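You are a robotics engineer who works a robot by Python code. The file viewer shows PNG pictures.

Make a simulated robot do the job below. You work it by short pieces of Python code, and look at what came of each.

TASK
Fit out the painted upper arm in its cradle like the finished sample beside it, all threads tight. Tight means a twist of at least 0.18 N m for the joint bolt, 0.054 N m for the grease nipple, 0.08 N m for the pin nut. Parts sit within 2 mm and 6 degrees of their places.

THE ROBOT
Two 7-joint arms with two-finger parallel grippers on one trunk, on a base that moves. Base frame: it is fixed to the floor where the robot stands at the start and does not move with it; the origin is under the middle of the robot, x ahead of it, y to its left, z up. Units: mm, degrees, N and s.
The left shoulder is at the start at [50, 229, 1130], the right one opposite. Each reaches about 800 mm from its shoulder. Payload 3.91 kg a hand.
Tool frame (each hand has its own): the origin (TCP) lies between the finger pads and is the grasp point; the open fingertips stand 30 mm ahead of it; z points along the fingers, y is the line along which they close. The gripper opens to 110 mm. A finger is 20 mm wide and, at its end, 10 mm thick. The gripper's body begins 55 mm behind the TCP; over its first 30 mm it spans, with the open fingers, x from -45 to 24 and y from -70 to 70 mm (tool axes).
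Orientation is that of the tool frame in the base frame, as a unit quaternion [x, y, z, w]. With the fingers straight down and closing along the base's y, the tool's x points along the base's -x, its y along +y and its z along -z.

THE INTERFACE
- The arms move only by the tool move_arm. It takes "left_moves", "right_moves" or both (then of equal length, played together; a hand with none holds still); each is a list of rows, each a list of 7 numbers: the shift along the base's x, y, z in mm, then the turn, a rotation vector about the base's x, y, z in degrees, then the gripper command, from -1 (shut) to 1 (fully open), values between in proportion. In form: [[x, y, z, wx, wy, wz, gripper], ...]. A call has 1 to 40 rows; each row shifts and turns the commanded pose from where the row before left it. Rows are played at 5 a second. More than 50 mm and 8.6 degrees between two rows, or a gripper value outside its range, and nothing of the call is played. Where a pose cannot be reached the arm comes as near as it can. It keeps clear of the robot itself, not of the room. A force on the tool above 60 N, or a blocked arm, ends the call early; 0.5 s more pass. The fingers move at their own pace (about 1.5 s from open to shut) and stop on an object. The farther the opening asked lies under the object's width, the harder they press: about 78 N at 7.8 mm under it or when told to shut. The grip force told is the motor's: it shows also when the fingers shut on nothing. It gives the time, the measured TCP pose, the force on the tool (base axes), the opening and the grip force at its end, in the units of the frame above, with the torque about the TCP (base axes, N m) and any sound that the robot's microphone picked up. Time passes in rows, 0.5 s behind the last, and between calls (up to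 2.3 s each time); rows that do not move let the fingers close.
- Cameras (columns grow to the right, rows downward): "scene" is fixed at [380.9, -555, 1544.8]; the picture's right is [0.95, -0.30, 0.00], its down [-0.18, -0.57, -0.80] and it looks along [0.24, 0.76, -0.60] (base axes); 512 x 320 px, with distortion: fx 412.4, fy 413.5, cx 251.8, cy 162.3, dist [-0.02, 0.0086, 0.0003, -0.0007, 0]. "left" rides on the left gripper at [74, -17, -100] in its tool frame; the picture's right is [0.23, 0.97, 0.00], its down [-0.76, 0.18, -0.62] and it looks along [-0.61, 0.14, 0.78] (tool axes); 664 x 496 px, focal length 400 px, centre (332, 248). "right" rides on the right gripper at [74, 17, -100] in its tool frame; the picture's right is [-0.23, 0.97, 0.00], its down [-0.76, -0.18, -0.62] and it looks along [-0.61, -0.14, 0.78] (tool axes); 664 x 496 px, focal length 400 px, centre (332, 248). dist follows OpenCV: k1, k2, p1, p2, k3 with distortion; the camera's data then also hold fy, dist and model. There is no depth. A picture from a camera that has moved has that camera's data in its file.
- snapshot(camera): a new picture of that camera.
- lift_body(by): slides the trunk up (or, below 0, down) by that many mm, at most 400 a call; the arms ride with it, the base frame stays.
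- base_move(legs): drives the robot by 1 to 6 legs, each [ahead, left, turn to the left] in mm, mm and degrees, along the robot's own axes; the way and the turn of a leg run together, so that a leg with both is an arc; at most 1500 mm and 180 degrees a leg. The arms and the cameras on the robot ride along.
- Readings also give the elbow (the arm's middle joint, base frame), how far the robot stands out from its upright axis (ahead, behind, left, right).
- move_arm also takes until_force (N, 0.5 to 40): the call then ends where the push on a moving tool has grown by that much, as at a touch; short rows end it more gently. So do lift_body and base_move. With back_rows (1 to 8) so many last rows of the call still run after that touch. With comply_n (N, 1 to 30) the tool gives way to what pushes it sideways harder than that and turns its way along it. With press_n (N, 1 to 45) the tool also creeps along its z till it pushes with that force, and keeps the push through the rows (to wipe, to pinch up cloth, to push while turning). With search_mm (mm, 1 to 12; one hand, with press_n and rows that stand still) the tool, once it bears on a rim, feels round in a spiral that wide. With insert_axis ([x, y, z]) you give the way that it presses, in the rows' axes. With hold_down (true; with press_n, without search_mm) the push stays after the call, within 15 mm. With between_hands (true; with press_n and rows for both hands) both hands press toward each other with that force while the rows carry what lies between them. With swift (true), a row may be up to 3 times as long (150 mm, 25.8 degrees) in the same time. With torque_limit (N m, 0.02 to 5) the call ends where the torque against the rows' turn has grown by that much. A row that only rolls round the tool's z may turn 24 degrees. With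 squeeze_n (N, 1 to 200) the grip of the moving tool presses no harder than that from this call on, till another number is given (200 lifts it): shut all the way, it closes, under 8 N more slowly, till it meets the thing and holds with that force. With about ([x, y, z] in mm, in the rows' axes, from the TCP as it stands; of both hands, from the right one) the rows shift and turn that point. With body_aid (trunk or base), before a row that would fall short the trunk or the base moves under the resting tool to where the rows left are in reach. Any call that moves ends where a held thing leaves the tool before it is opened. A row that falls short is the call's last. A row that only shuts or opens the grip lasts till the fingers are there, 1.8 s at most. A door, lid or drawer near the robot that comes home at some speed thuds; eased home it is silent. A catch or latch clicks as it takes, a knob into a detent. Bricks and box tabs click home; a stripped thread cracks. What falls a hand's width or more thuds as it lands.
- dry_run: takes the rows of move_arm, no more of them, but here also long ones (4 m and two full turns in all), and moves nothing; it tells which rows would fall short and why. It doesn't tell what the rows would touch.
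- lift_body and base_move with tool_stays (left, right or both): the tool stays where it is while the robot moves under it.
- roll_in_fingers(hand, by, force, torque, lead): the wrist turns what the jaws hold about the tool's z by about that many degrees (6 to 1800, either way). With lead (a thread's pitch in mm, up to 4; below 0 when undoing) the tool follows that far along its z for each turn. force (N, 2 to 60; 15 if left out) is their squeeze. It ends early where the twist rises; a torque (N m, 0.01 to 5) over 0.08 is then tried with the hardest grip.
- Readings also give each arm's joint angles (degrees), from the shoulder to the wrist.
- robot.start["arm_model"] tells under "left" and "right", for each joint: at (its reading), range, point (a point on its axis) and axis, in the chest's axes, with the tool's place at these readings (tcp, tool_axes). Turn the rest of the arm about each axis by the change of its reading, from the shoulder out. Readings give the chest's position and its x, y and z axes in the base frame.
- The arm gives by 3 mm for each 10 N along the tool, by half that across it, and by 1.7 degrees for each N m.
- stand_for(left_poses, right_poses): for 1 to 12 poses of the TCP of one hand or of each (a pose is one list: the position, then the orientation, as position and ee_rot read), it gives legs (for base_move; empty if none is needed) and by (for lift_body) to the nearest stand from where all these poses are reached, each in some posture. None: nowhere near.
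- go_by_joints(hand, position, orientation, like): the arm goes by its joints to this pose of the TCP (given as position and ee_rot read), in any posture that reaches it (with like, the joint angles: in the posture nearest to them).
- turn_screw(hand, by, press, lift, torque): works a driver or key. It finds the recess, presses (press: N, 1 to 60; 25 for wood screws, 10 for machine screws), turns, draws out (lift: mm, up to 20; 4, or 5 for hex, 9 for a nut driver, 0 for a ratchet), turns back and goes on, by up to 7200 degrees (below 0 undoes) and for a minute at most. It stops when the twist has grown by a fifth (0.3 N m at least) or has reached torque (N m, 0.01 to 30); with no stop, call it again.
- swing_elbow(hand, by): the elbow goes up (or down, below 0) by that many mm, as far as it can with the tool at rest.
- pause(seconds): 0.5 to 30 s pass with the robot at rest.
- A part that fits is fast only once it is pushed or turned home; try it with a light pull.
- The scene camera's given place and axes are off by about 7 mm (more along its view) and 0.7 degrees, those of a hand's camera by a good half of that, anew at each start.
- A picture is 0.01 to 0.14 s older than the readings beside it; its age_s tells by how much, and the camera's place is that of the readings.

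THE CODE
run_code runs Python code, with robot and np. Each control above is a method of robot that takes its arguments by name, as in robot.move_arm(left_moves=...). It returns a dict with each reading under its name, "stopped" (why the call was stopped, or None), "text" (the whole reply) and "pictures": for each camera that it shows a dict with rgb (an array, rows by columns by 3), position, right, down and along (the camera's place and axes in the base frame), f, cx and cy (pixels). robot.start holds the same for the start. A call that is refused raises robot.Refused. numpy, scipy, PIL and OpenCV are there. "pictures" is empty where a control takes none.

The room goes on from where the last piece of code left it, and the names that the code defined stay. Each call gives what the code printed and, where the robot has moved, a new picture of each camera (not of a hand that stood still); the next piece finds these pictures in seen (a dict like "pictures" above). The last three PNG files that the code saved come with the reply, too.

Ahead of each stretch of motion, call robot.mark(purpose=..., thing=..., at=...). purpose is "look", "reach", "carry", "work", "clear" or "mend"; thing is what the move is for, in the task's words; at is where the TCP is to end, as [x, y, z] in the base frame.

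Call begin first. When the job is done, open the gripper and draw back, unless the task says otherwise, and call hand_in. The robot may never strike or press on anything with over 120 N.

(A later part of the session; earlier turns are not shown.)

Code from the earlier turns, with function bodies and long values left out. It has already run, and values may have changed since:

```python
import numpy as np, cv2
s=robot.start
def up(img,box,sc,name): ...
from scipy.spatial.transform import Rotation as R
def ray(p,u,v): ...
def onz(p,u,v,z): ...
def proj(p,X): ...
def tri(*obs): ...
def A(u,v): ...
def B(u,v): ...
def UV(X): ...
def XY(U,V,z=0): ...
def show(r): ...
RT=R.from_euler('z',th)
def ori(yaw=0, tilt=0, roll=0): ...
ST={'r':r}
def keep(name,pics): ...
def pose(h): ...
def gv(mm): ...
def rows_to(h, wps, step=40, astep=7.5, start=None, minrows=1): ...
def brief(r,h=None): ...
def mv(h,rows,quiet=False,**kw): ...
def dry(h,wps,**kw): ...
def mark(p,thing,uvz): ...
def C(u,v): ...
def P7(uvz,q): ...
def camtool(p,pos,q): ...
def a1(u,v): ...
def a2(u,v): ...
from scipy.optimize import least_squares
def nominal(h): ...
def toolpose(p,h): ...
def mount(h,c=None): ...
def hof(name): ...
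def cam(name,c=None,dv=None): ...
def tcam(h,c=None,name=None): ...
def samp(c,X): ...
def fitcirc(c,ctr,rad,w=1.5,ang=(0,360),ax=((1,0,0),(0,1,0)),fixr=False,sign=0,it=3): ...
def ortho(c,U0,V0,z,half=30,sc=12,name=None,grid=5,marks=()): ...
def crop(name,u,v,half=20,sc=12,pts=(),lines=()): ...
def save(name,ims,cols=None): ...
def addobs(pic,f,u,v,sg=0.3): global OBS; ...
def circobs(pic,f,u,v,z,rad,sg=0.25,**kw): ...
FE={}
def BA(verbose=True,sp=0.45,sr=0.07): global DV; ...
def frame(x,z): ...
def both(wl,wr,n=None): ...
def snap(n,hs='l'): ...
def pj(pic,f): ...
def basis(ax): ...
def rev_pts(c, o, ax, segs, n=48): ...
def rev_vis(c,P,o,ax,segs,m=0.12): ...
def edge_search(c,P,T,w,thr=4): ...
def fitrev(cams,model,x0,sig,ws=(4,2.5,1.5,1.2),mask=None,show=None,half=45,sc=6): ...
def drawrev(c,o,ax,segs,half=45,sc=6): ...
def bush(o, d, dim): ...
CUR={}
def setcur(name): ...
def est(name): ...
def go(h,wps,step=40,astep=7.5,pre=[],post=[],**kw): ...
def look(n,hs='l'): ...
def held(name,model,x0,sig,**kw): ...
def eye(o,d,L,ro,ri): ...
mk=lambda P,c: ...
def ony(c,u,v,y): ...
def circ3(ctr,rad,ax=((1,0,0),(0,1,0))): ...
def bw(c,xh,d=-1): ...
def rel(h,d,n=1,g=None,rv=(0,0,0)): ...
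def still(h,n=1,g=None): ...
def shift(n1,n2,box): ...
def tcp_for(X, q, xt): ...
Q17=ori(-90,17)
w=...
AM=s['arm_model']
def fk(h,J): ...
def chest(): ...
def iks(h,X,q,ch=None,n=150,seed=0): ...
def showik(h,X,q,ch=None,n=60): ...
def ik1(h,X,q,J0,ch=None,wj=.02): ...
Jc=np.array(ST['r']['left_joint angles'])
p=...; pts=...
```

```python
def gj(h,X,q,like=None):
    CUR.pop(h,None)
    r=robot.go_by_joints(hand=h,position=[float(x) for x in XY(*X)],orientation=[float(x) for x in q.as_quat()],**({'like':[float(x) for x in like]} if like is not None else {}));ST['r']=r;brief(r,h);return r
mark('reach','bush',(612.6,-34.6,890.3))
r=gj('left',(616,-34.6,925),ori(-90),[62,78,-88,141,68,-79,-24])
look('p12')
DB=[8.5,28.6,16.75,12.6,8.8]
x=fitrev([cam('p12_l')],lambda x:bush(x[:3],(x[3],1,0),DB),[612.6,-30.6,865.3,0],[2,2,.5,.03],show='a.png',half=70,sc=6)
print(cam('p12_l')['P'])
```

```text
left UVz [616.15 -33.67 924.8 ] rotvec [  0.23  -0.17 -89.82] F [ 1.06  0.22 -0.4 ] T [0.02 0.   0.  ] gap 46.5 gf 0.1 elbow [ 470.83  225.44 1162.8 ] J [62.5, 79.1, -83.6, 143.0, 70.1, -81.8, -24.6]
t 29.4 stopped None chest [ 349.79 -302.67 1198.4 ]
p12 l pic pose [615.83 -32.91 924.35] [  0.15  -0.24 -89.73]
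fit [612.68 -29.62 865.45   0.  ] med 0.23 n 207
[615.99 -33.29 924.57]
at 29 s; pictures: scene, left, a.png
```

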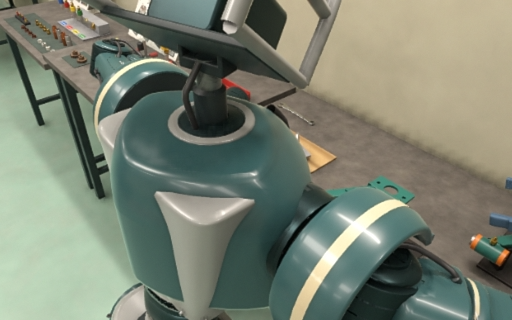

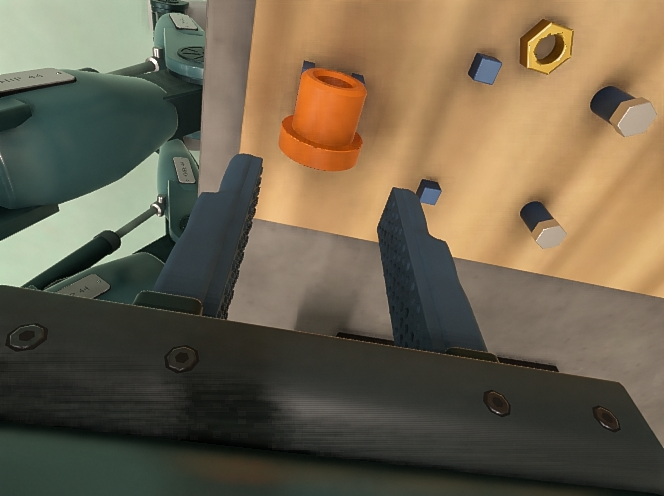

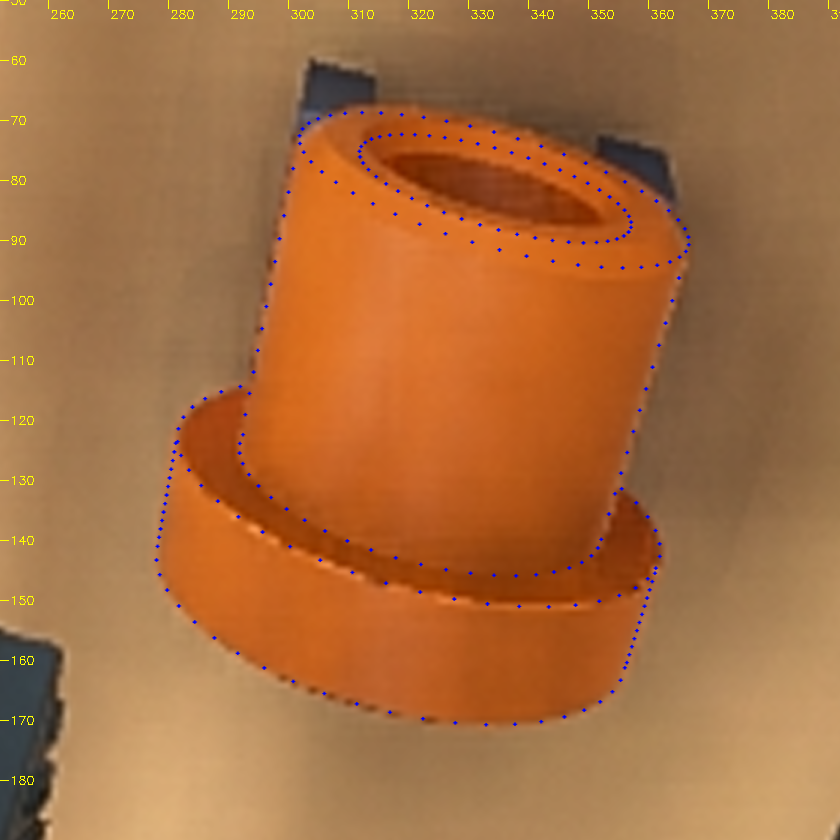

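```python
r=go('left',[((612.6,-33.7,890.4),ori(-90),None,12)],post=still('left',1))
r=mv('left',still('left',1,-1))
look('p13')
xh=held('p13_l',lambda x:bush(x[:3],(1,x[3],x[4]),DB),[4,0,25,0,0],[2,2,2,.05,.05],show='a.png',half=80,sc=5)
```

```text
left UVz [611.41 -34.99 891.5 ] rotvec [ -0.2    0.3  -90.24] F [ 0.04  0.63 -0.1 ] T [-0.01  0.01 -0.01] gap 46.5 gf 0.0 elbow [ 479.5   223.66 1153.5 ] J [57.7, 77.4, -86.7, 140.5, 63.6, -77.9, -24.3]
t 30.3 stopped None chest [ 349.6 -302.6 1198.4]
  > left joints allow a turn about the tool's z of: [150.0, -200.0]
left UVz [611.92 -35.08 891.6 ] rotvec [ -0.1    0.15 -90.24] F [1.3  0.01 1.7 ] T [-0.01 -0.02 -0.04] gap 32.4 gf 77.9 elbow [ 477.89  223.67 1153.4 ] J [57.7, 77.4, -86.6, 140.5, 63.6, -77.9, -24.3]
t 30.8 stopped None chest [ 349.88 -302.71 1198.4 ]
  > left_mean force: [0.83, 0.08, 0.0]
  > right_mean force: [-0.41, 0.01, -0.02]
  > left joints allow a turn about the tool's z of: [150.0, -200.0]
p13 l pic pose [611.07 -34.86 891.78] [ -0.19   0.04 -90.07]
fit [ 5.15 -0.25 22.82  0.01  0.01] med 0.28 n 203
at 31 s; pictures: scene, left, a.png
```

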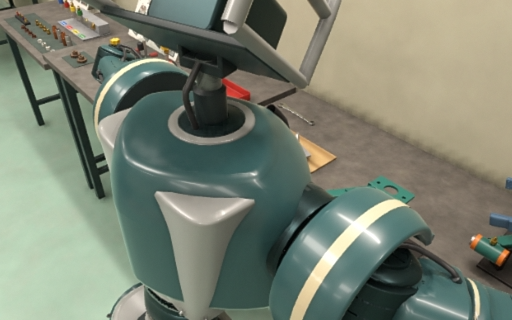

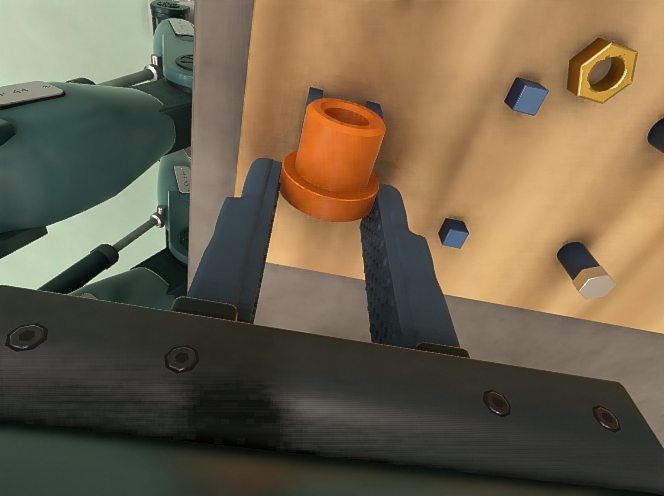

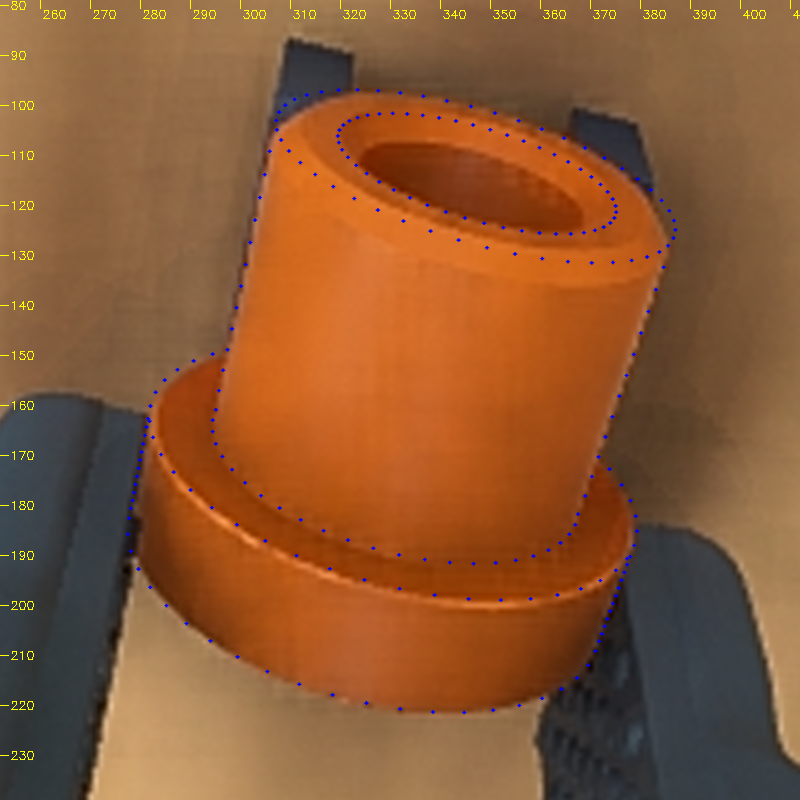

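```python
def bush(o,d,dim=None):
    return np.array(o),d,[(0,8.5,16.7,16.7,8.8),(8.5,27.4,12.55,12.55,0),(27.4,29,12.55,11.1,8.8)]
xh=held('p13_l',lambda x:bush(x[:3],(1,x[3],x[4])),[5.2,0,26,0,0],[2,2,2,.05,.05],ws=(2,1.5,1.2),show='a.png',half=80,sc=5)
held('p6_l',lambda x:bush(x[:3],(-1,x[3],x[4])),[-2.4,0,14.3,0,0],[2,2,2,.05,.05],ws=(2,1.5,1.2))
xt=np.array([5.2,0,26.2])
w=[((613,-35,915),None,None,25),((660,-140,985),ori(-90,2),None),((655,-235,985),ori(-90,8),None),(tcp_for((647.5,-240,950),Q17,xt),Q17,None),(tcp_for((647.5,-238,908.5),Q17,xt),Q17,None),(tcp_for((647.5,-208,908.5),Q17,xt),Q17,None)]
dry('left',w)
```

```text
fit [ 5.87 -0.12 22.97 -0.    0.03] med 0.27 n 231
fit [-1.07 -0.15 12.3   0.   -0.02] med 0.21 n 242
every row is in reach
at 31 s; pictures: scene, a.png
```

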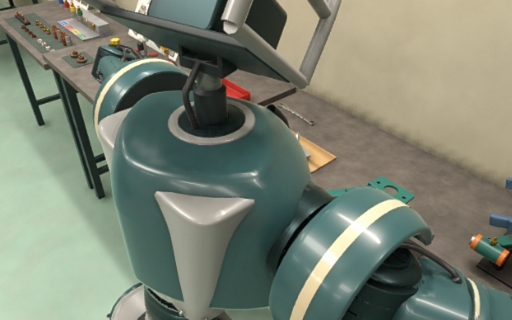

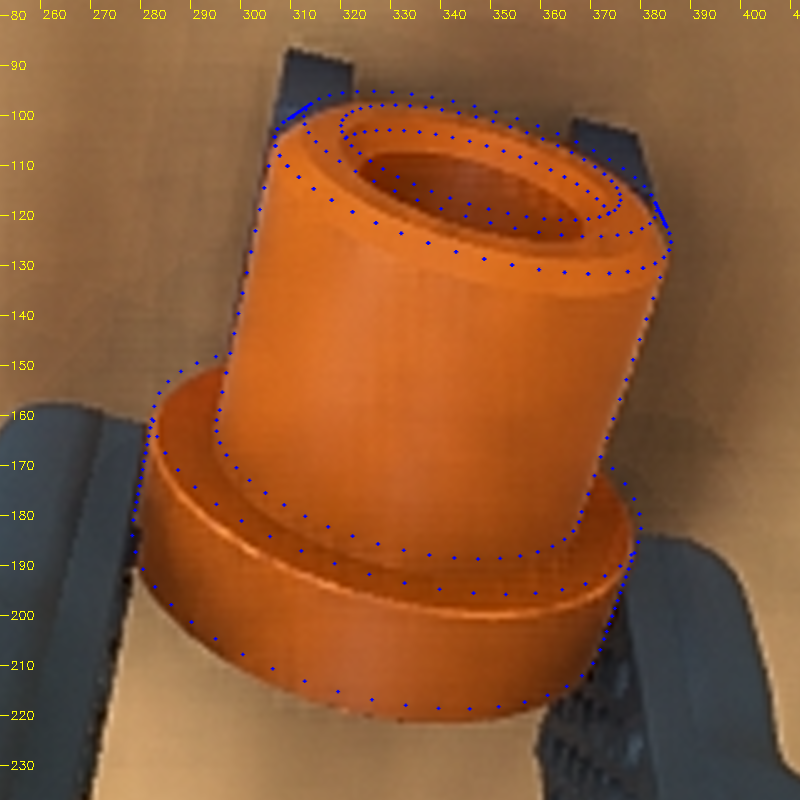

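```python
def bush2(o,d,m):
    return np.array(o),d,[(0,m[0],m[1],m[1],8.8),(m[0],m[2],m[3],m[3],0),(m[2],m[4],m[3],m[5],8.8)]
xh=held('p13_l',lambda x:bush2(x[:3],(1,x[3],x[4]),x[5:]),[3.7,0,26.2,0,0,8.5,16.8,27.5,12.7,29,11.3],[2,2,.05,.03,.005,1,1,2,1,2,1],ws=(2.5,1.5,1.2),show='a.png',half=80,sc=5)
x2=fitrev([cam('p12_l')],lambda x:bush2(x[:3],(x[3],1,x[4]),x[5:]),[612.7,-29.7,865.3,0,0,*xh[5:]],[2,2,.05,.03,.005,1,1,2,1,2,1],ws=(2.5,1.5,1.2),show='b.png',half=70,sc=5)
```

```text
fit [ 3.27  0.29 26.19 -0.   -0.    8.69 17.01 28.16 12.91 29.76 11.43] med 0.12 n 326
fit [612.74 -29.87 865.3   -0.    -0.     8.75  16.66  27.96  12.82  29.72  11.4 ] med 0.14 n 326
at 31 s; pictures: a.png, b.png
```

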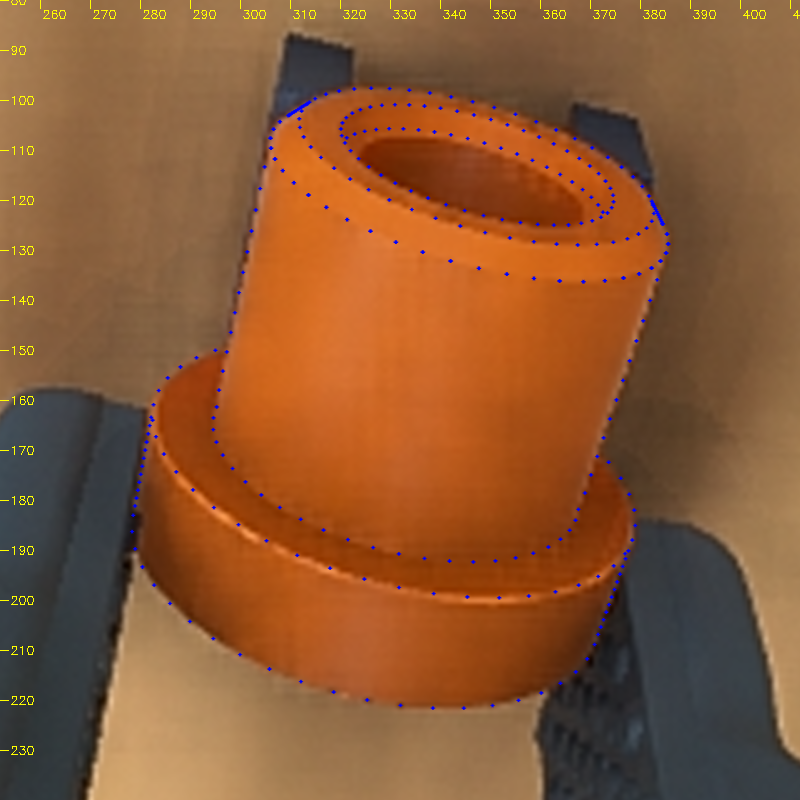

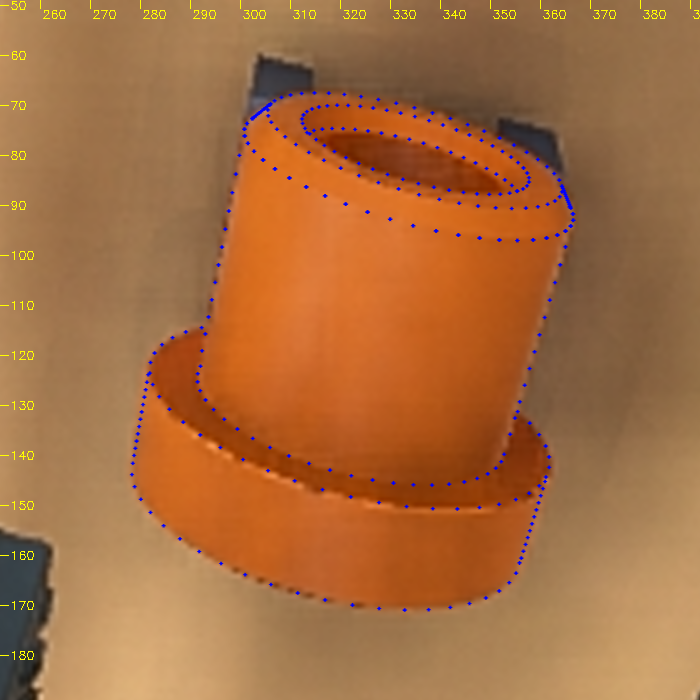

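```python
BM=[8.7,16.8,28,12.8,29.7,11.4]
def bush(o,d,dim=None): return bush2(o,d,BM)
xt=np.array([4,0.15,25.3])
T=tcp_for((647.8,-237,908.7),Q17,xt)
mark('carry','bush',T)
r=go('left',[((613,-35,915),ori(-90),None,25),((660,-140,985),ori(-90,2),None),((655,-235,985),ori(-90,8),None),(tcp_for((647.8,-239,935),Q17,xt),Q17,None,25),(T,Q17,None,13)])
look('p14','lr')
c=cam('p14_l');print(T)
xh=held('p14_l',lambda x:bush(x[:3],(1,x[3],x[4])),[*xt,0,0],[1,1,.3,.02,.02],ws=(2,1.5,1.2))
print('held face',c['P']+c['Q']@xh[:3],c['Q']@[1,xh[3],xh[4]])
xe=fitrev([c],lambda x:(x[:3],(0,-1,0),[(0,8.7,16.8,16.8,8.8),(8.8,8.8+43.5,17,17,0)]),[647.8,-150.5,909],[2,.7,2],ws=(4,2.5,1.5,1.2),show='a.png',half=100,sc=5)
save('b.png',crop('p14_r',245,80,50,9))
```

```text
left UVz [ 641.01 -240.43  931.4 ] rotvec [ 13.27 -13.37 -89.27] F [-0.32 -1.06  0.4 ] T [-0.01  0.01 -0.02] gap 32.4 gf 78.2 elbow [ 672.9    50.18 1112.7 ] J [72.3, 26.8, -96.3, 136.9, 52.8, -97.6, 19.4]
t 33.8 stopped None chest [ 351.57 -301.45 1199.9 ]
  > left joints allow a turn about the tool's z of: [240.0, -170.0]
p14 l pic pose [ 642.15 -240.72  932.55] [ 13.21 -13.49 -89.21]
p14 r pic pose [ 840.37 -549.01 1060.21] [ 50.87  62.51 -66.58]
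[ 640.26 -241.    932.85]
fit [ 3.46  0.22 25.43  0.    0.01] med 0.2 n 220
held face [ 649.22 -237.17  907.71] [ 0.    1.   -0.01]
fit [ 648.73 -151.41  909.74] med 0.18 n 42
at 34 s; pictures: scene, left, a.png, b.png
```

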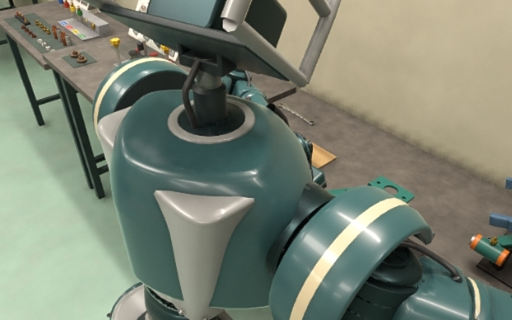

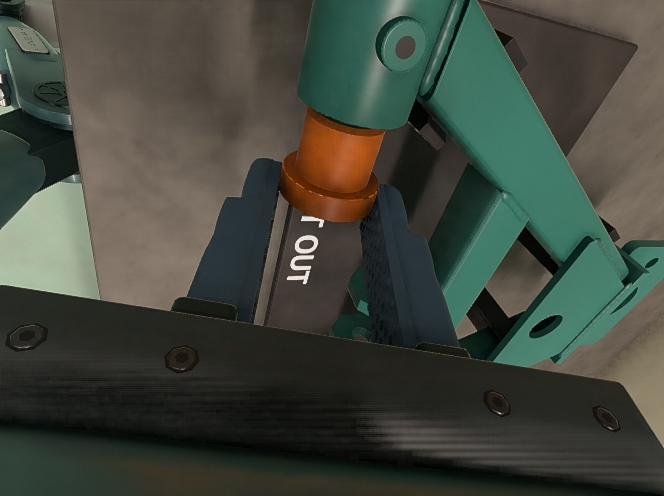

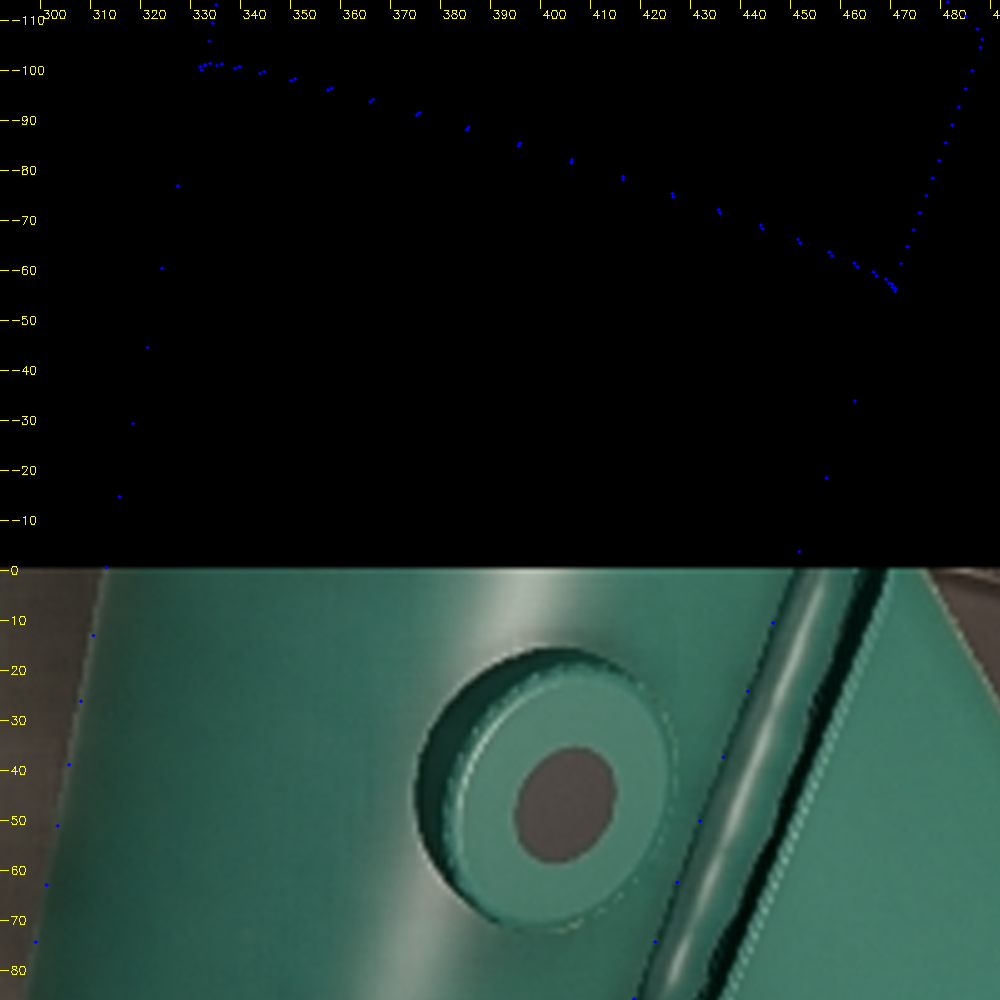

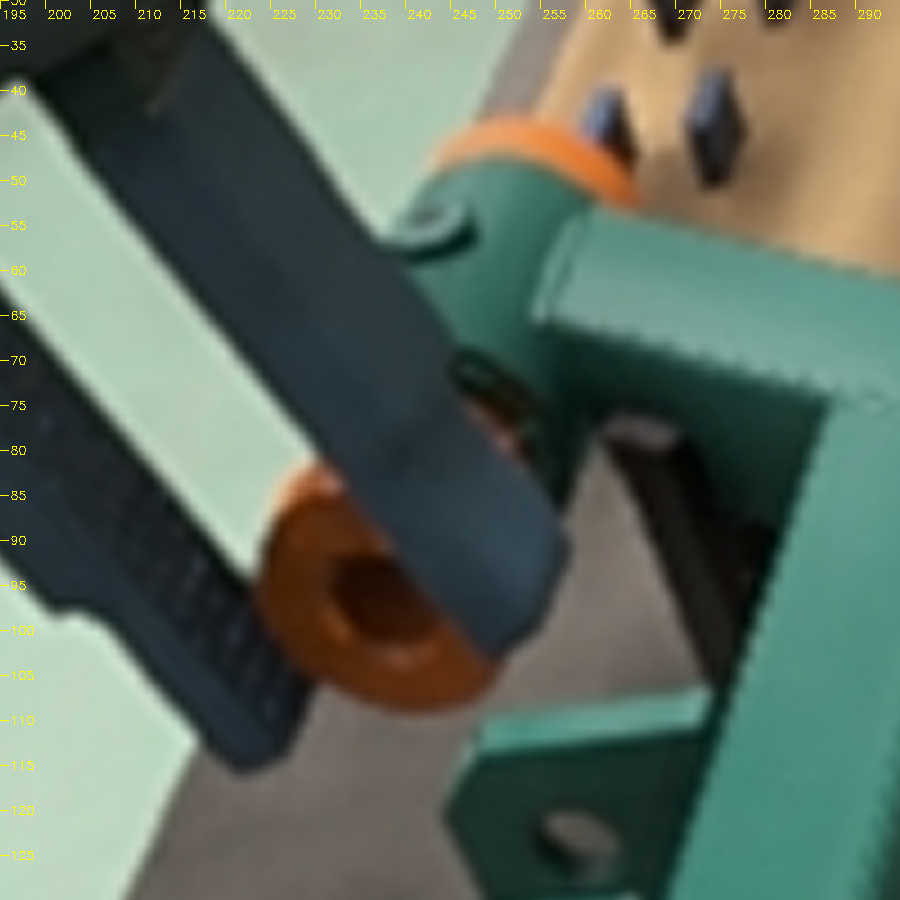

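```python
mark('work','bush',(640.5,-215.5,933))
CUR.clear()
r=mv('left',rel('left',(-.6,2.5,1.2),1)+rel('left',(0,20,0),5)+rel('left',(0,10,0),5),until_force=18)
look('p15','lr')
save('a.png',[crop('p15_l',345,160,75,6),crop('p15_r',245,80,45,10)])
```

```text
left UVz [ 641.59 -216.29  933.  ] rotvec [ 12.42 -13.89 -90.37] F [ 0.56 -5.29 -1.5 ] T [-0.12 -0.07 -0.11] gap 32.4 gf 78.2 elbow [ 657.49   77.44 1118.4 ] J [72.5, 33.2, -96.5, 140.2, 51.9, -95.0, 15.9]
t 36.8 stopped stopped in row 11 (left hand): the force on the tool changed by as much as was asked; the commanded pose now lies on the row's line, as far along as the tool got chest [ 351.7  -301.94 1199.9 ]
  > left joints allow a turn about the tool's z of: [240.0, -170.0]
  > stopped in row 11 (left hand): the force on the tool changed by as much as was asked; the commanded pose now lies on the row's line, as far along as the tool got
p15 l pic pose [ 640.3 -218.2  931.9] [ 12.32 -14.1  -90.28]
p15 r pic pose [ 840.64 -549.29 1059.96] [ 50.88  62.55 -66.56]
at 37 s; pictures: scene, left, a.png
```

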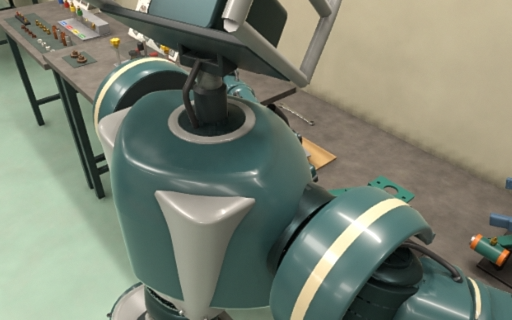

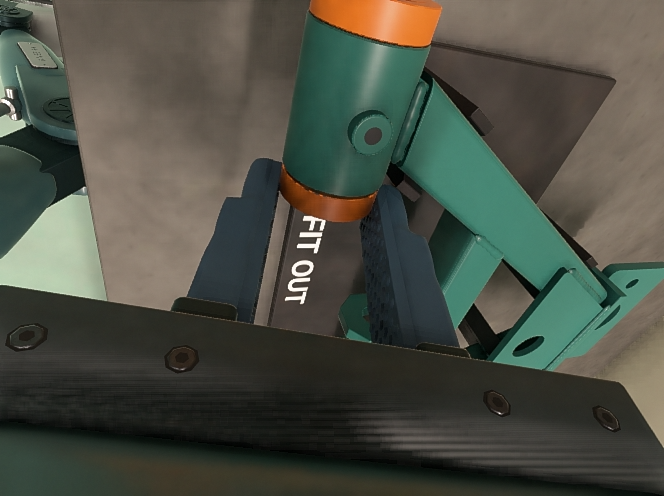

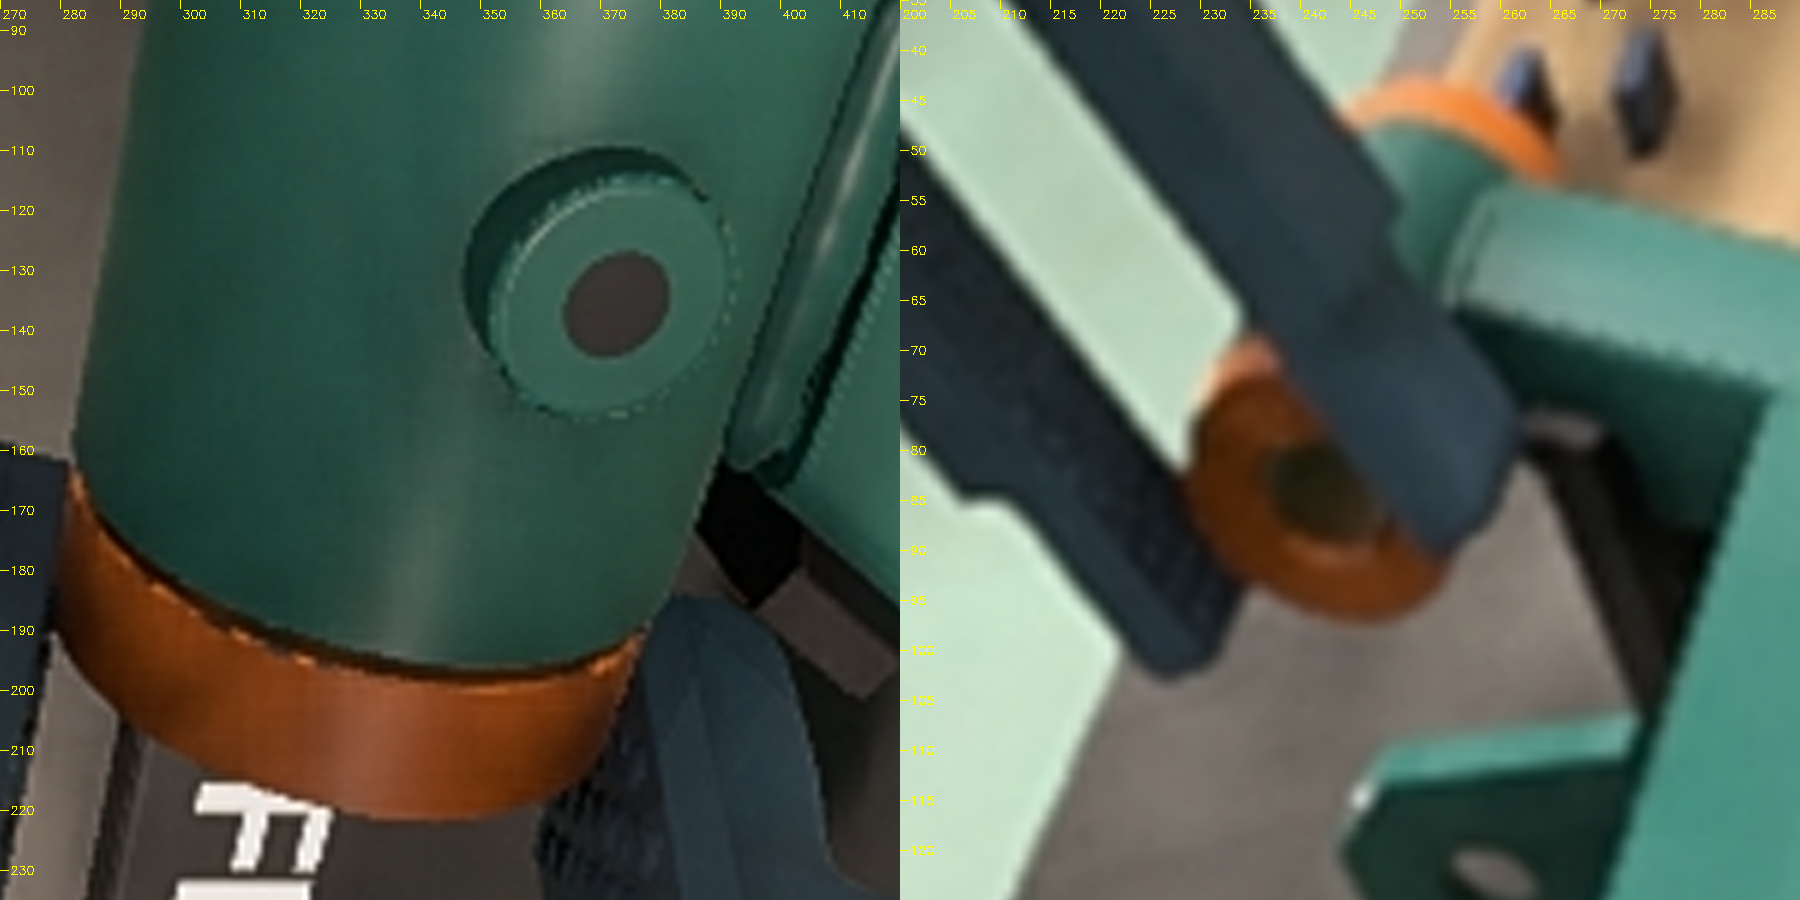

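```python
save('a.png',[crop('p15_l',400,195,30,14),crop('p14_l',428,128,30,14)])
c=cam('p15_l')
for n,(u,v),(u2,v2) in[('front',(395,186.5),(419,133)),('far',(414,201.5),(438,150))]:
    print(n,[onz(c,u,v,z) for z in(905,908,911)])
for yy in(16.2,22,26.2):
    for zz in(30,27,24): 
        X=c['P']+c['Q']@[9.5,yy,zz];print(yy,zz,X,proj(c,X),proj(cam('p15_r'),X))
```

```text
front [array([ 677.17, -212.04,  905.  ]), array([ 675.15, -210.19,  908.  ]), array([ 673.14, -208.34,  911.  ])]
far [array([ 688.34, -218.64,  905.  ]), array([ 686.03, -216.62,  908.  ]), array([ 683.73, -214.6 ,  911.  ])]
16.2 30 [ 665.29 -208.61  908.26] [[372.75 182.08]] [[255.84  82.31]]
16.2 27 [ 664.43 -208.55  911.13] [[373.47 186.21]] [[254.25  80.2 ]]
16.2 24 [ 663.56 -208.49  914.  ] [[374.2  190.48]] [[252.66  78.07]]
22 30 [ 670.84 -208.7   909.93] [[388.   185.45]] [[259.6   80.46]]
22 27 [ 669.98 -208.63  912.8 ] [[388.96 189.61]] [[258.03  78.32]]
22 24 [ 669.11 -208.57  915.67] [[389.95 193.91]] [[256.44  76.17]]
26.2 30 [ 674.86 -208.76  911.14] [[398.93 187.87]] [[262.36  79.1 ]]
26.2 27 [ 674.   -208.7   914.01] [[400.06 192.05]] [[260.79  76.95]]
26.2 24 [ 673.14 -208.64  916.88] [[401.24 196.37]] [[259.21  74.79]]
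at 37 s; pictures: a.png
```

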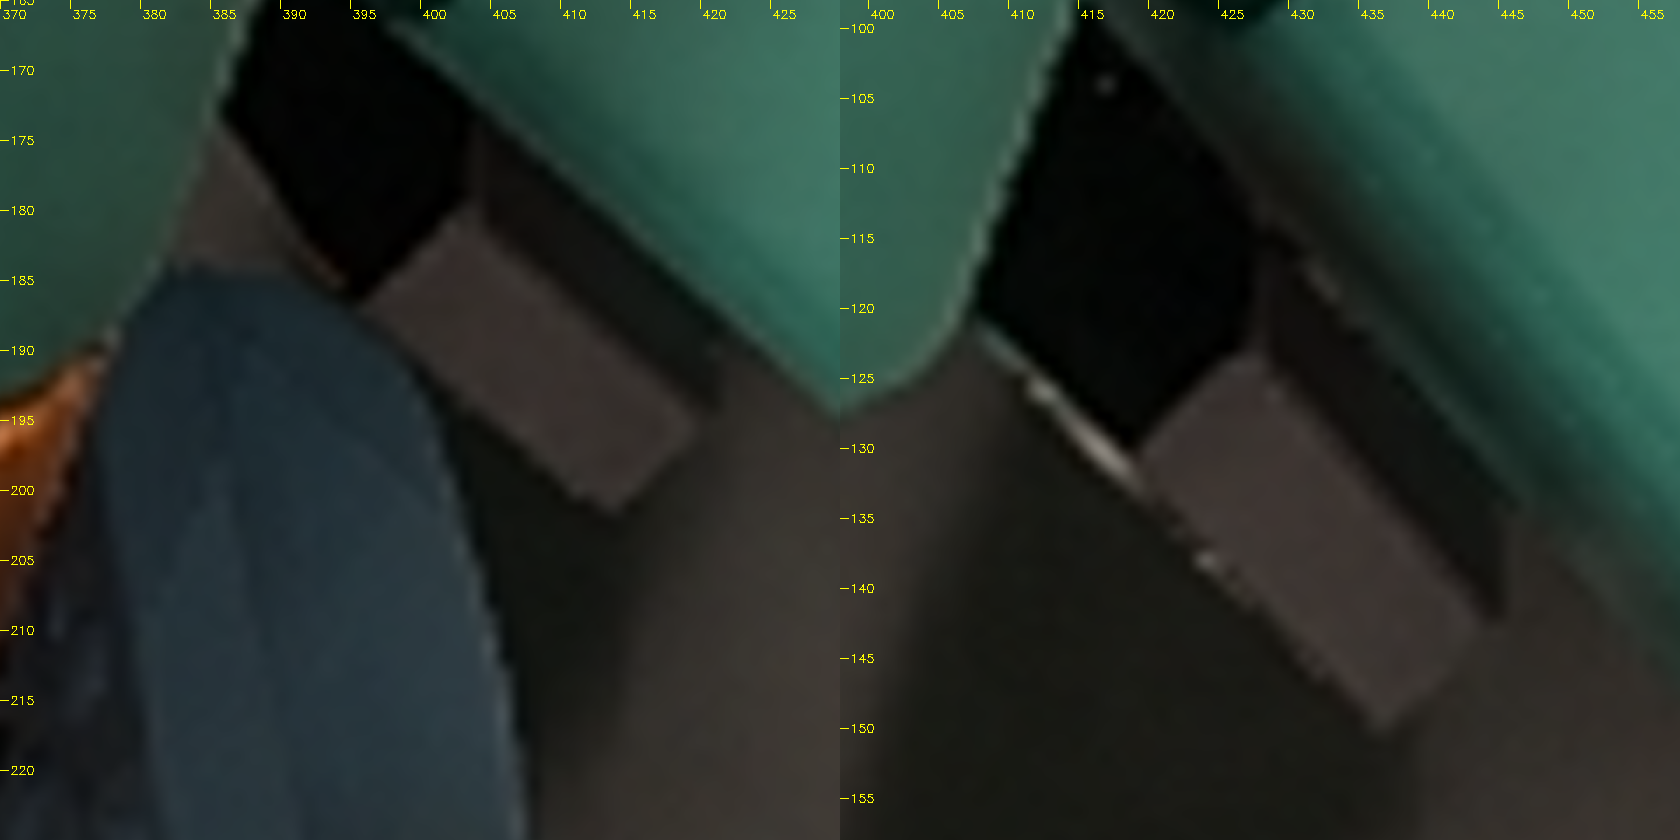

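```python
c=cam('p15_l');ax=c['P']+c['Q']@[4,0.15,25.3];print(ax)
Q22=ori(-90,22.5)
T=tcp_for(ax+[0,-1,0],Q22,xt)
d=robot.dry_run(left_moves=rows_to('left',[(T,Q22,None),(T+[0,9,0],Q22,None)],start=CUR['left']));print(d['text'])
if 'every row' in d['text']:
    mark('work','bush',T+[0,2,0])
    r=go('left',[(T,Q22,None)],astep=2.5)
    r=mv('left',rel('left',(0,9,0),6),until_force=22)
    look('p16','lr')
    save('a.png',[crop('p16_l',345,160,75,6),crop('p16_r',245,80,45,10)])
```

```text
[ 648.46 -213.77  908.21]
every row is in reach
left UVz [ 639.7  -217.25  930.4 ] rotvec [ 18.13 -17.19 -88.12] F [ 1.85 -2.9  -4.  ] T [-0.18  0.01 -0.12] gap 32.4 gf 77.6 elbow [ 664.08   67.33 1109.3 ] J [71.9, 30.0, -99.7, 141.6, 45.0, -100.1, 21.6]
t 37.6 stopped None chest [ 351.85 -301.56 1199.9 ]
  > left joints allow a turn about the tool's z of: [250.0, -170.0]
left UVz [ 637.97 -216.45  931.9 ] rotvec [ 17.67 -17.63 -88.64] F [  3.55 -21.39  -4.5 ] T [-0.3   0.03 -0.37] gap 32.4 gf 78.5 elbow [ 661.38   69.72 1110.  ] J [72.0, 31.5, -99.9, 142.4, 44.3, -98.9, 20.8]
t 39.0 stopped None chest [ 351.02 -305.76 1199.8 ]
  > left joints allow a turn about the tool's z of: [250.0, -170.0]
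  > heard: snap
p16 l pic pose [ 639.01 -216.02  930.76] [ 17.48 -17.7  -88.54]
p16 r pic pose [ 841.76 -551.16 1058.65] [ 50.79  62.68 -66.57]
at 39 s; pictures: scene, left, a.png
```

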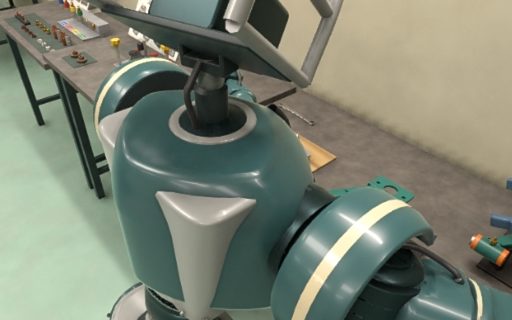

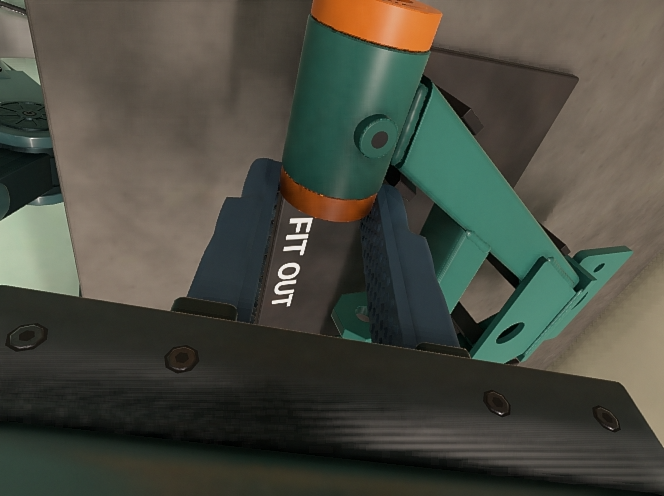

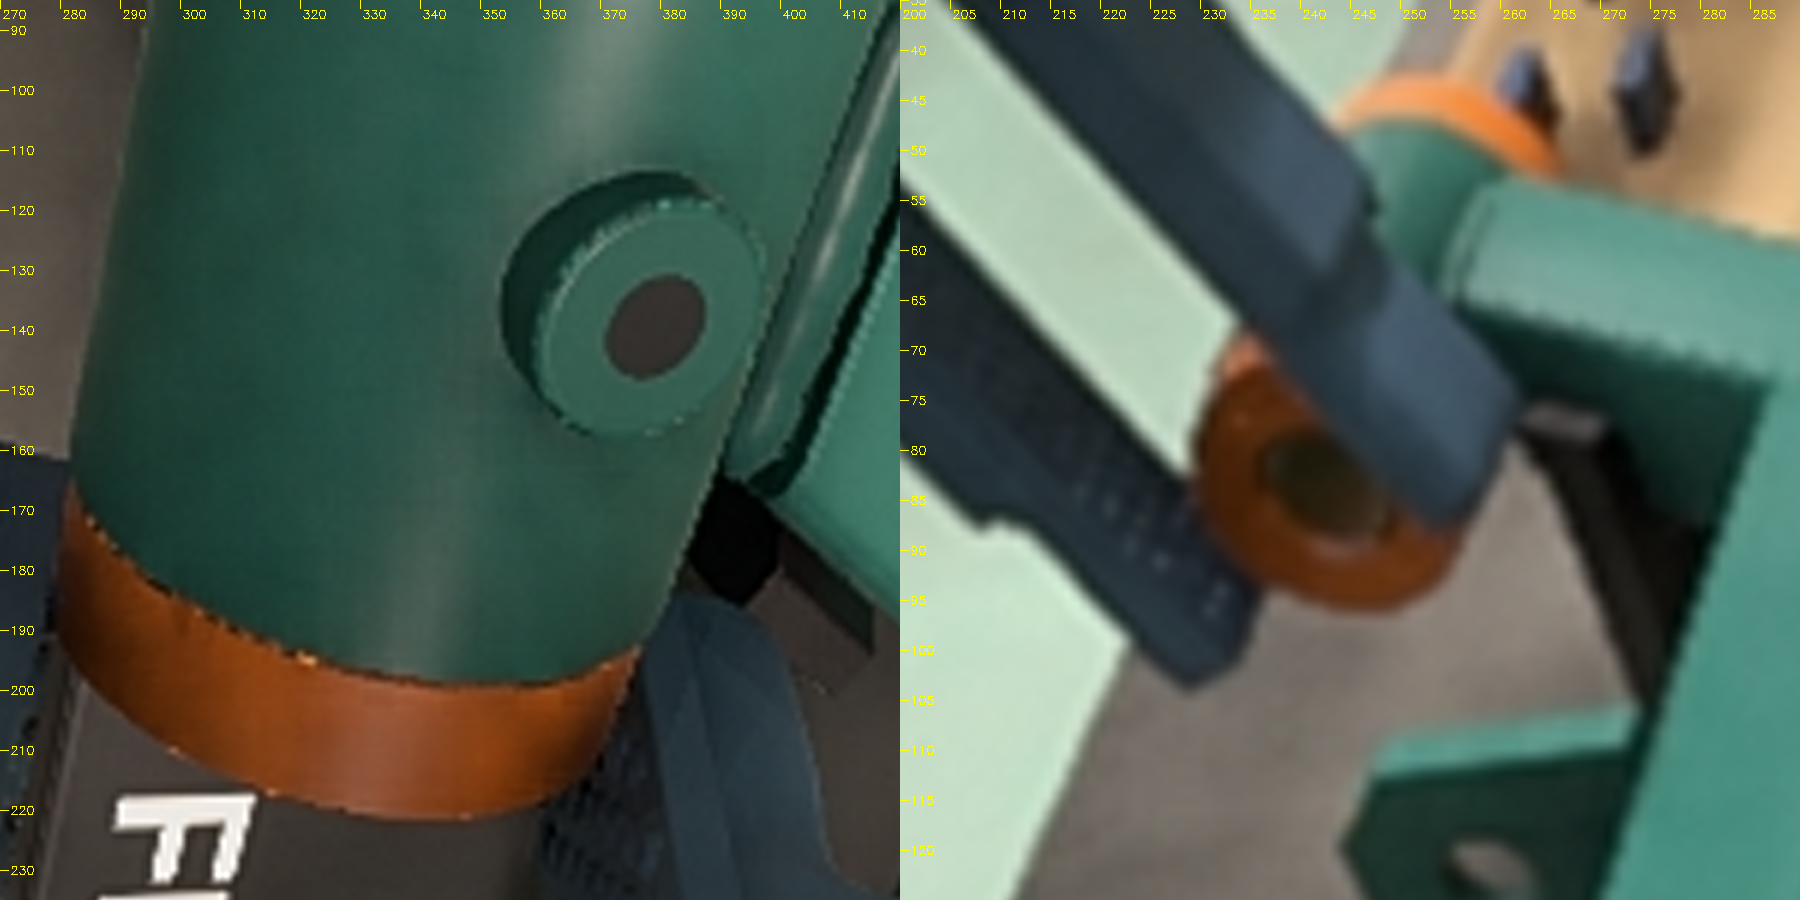

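```python
CUR.clear()
r=mv('left',rel('left',(0,-10.5,0),5))
look('p17')
print(shift('p16_l','p17_l',(350,100,400,165)))
```

```text
left UVz [ 637.45 -217.75  931.4 ] rotvec [ 18.22 -16.68 -88.09] F [-0.75  2.68 -2.7 ] T [-0.12 -0.03 -0.16] gap 32.4 gf 77.6 elbow [ 667.72   62.2  1110.7 ] J [71.8, 29.7, -99.6, 141.5, 45.2, -100.6, 21.7]
t 40.3 stopped None chest [ 350.83 -301.15 1200.5 ]
  > left joints allow a turn about the tool's z of: [250.0, -170.0]
p17 l pic pose [ 639.23 -217.5   930.8 ] [ 18.37 -16.87 -87.98]
(array([ 0.26, -1.64]), 0.99)
at 40 s; pictures: scene
```

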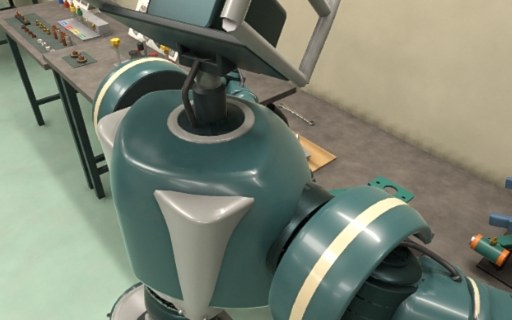

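```python
CUR.clear()
r=mv('left',rel('left',(0,-2,0),1))
look('p18')
print(shift('p17_l','p18_l',(350,100,400,165)),shift('p16_l','p18_l',(295,195,365,230)))
save('a.png',[crop(n,330,195,(55,35),10) for n in('p15_l','p16_l','p17_l','p18_l')],2)
```

```text
left UVz [ 637.5  -217.88  931.4 ] rotvec [ 18.5  -16.6  -87.97] F [-2.13  6.47 -1.8 ] T [ 0.04  0.03 -0.14] gap 32.4 gf 77.4 elbow [ 668.09   60.43 1104.9 ] J [71.8, 29.4, -99.5, 141.3, 45.4, -101.0, 21.8]
t 40.7 stopped None chest [ 350.94 -300.87 1200.5 ]
  > left joints allow a turn about the tool's z of: [250.0, -160.0]
p18 l pic pose [ 637.76 -218.16  931.93] [ 18.49 -16.52 -87.88]
(array([ 0.03, -0.42]), 0.995) (array([0.09, 2.03]), 0.973)
at 41 s; pictures: scene
```

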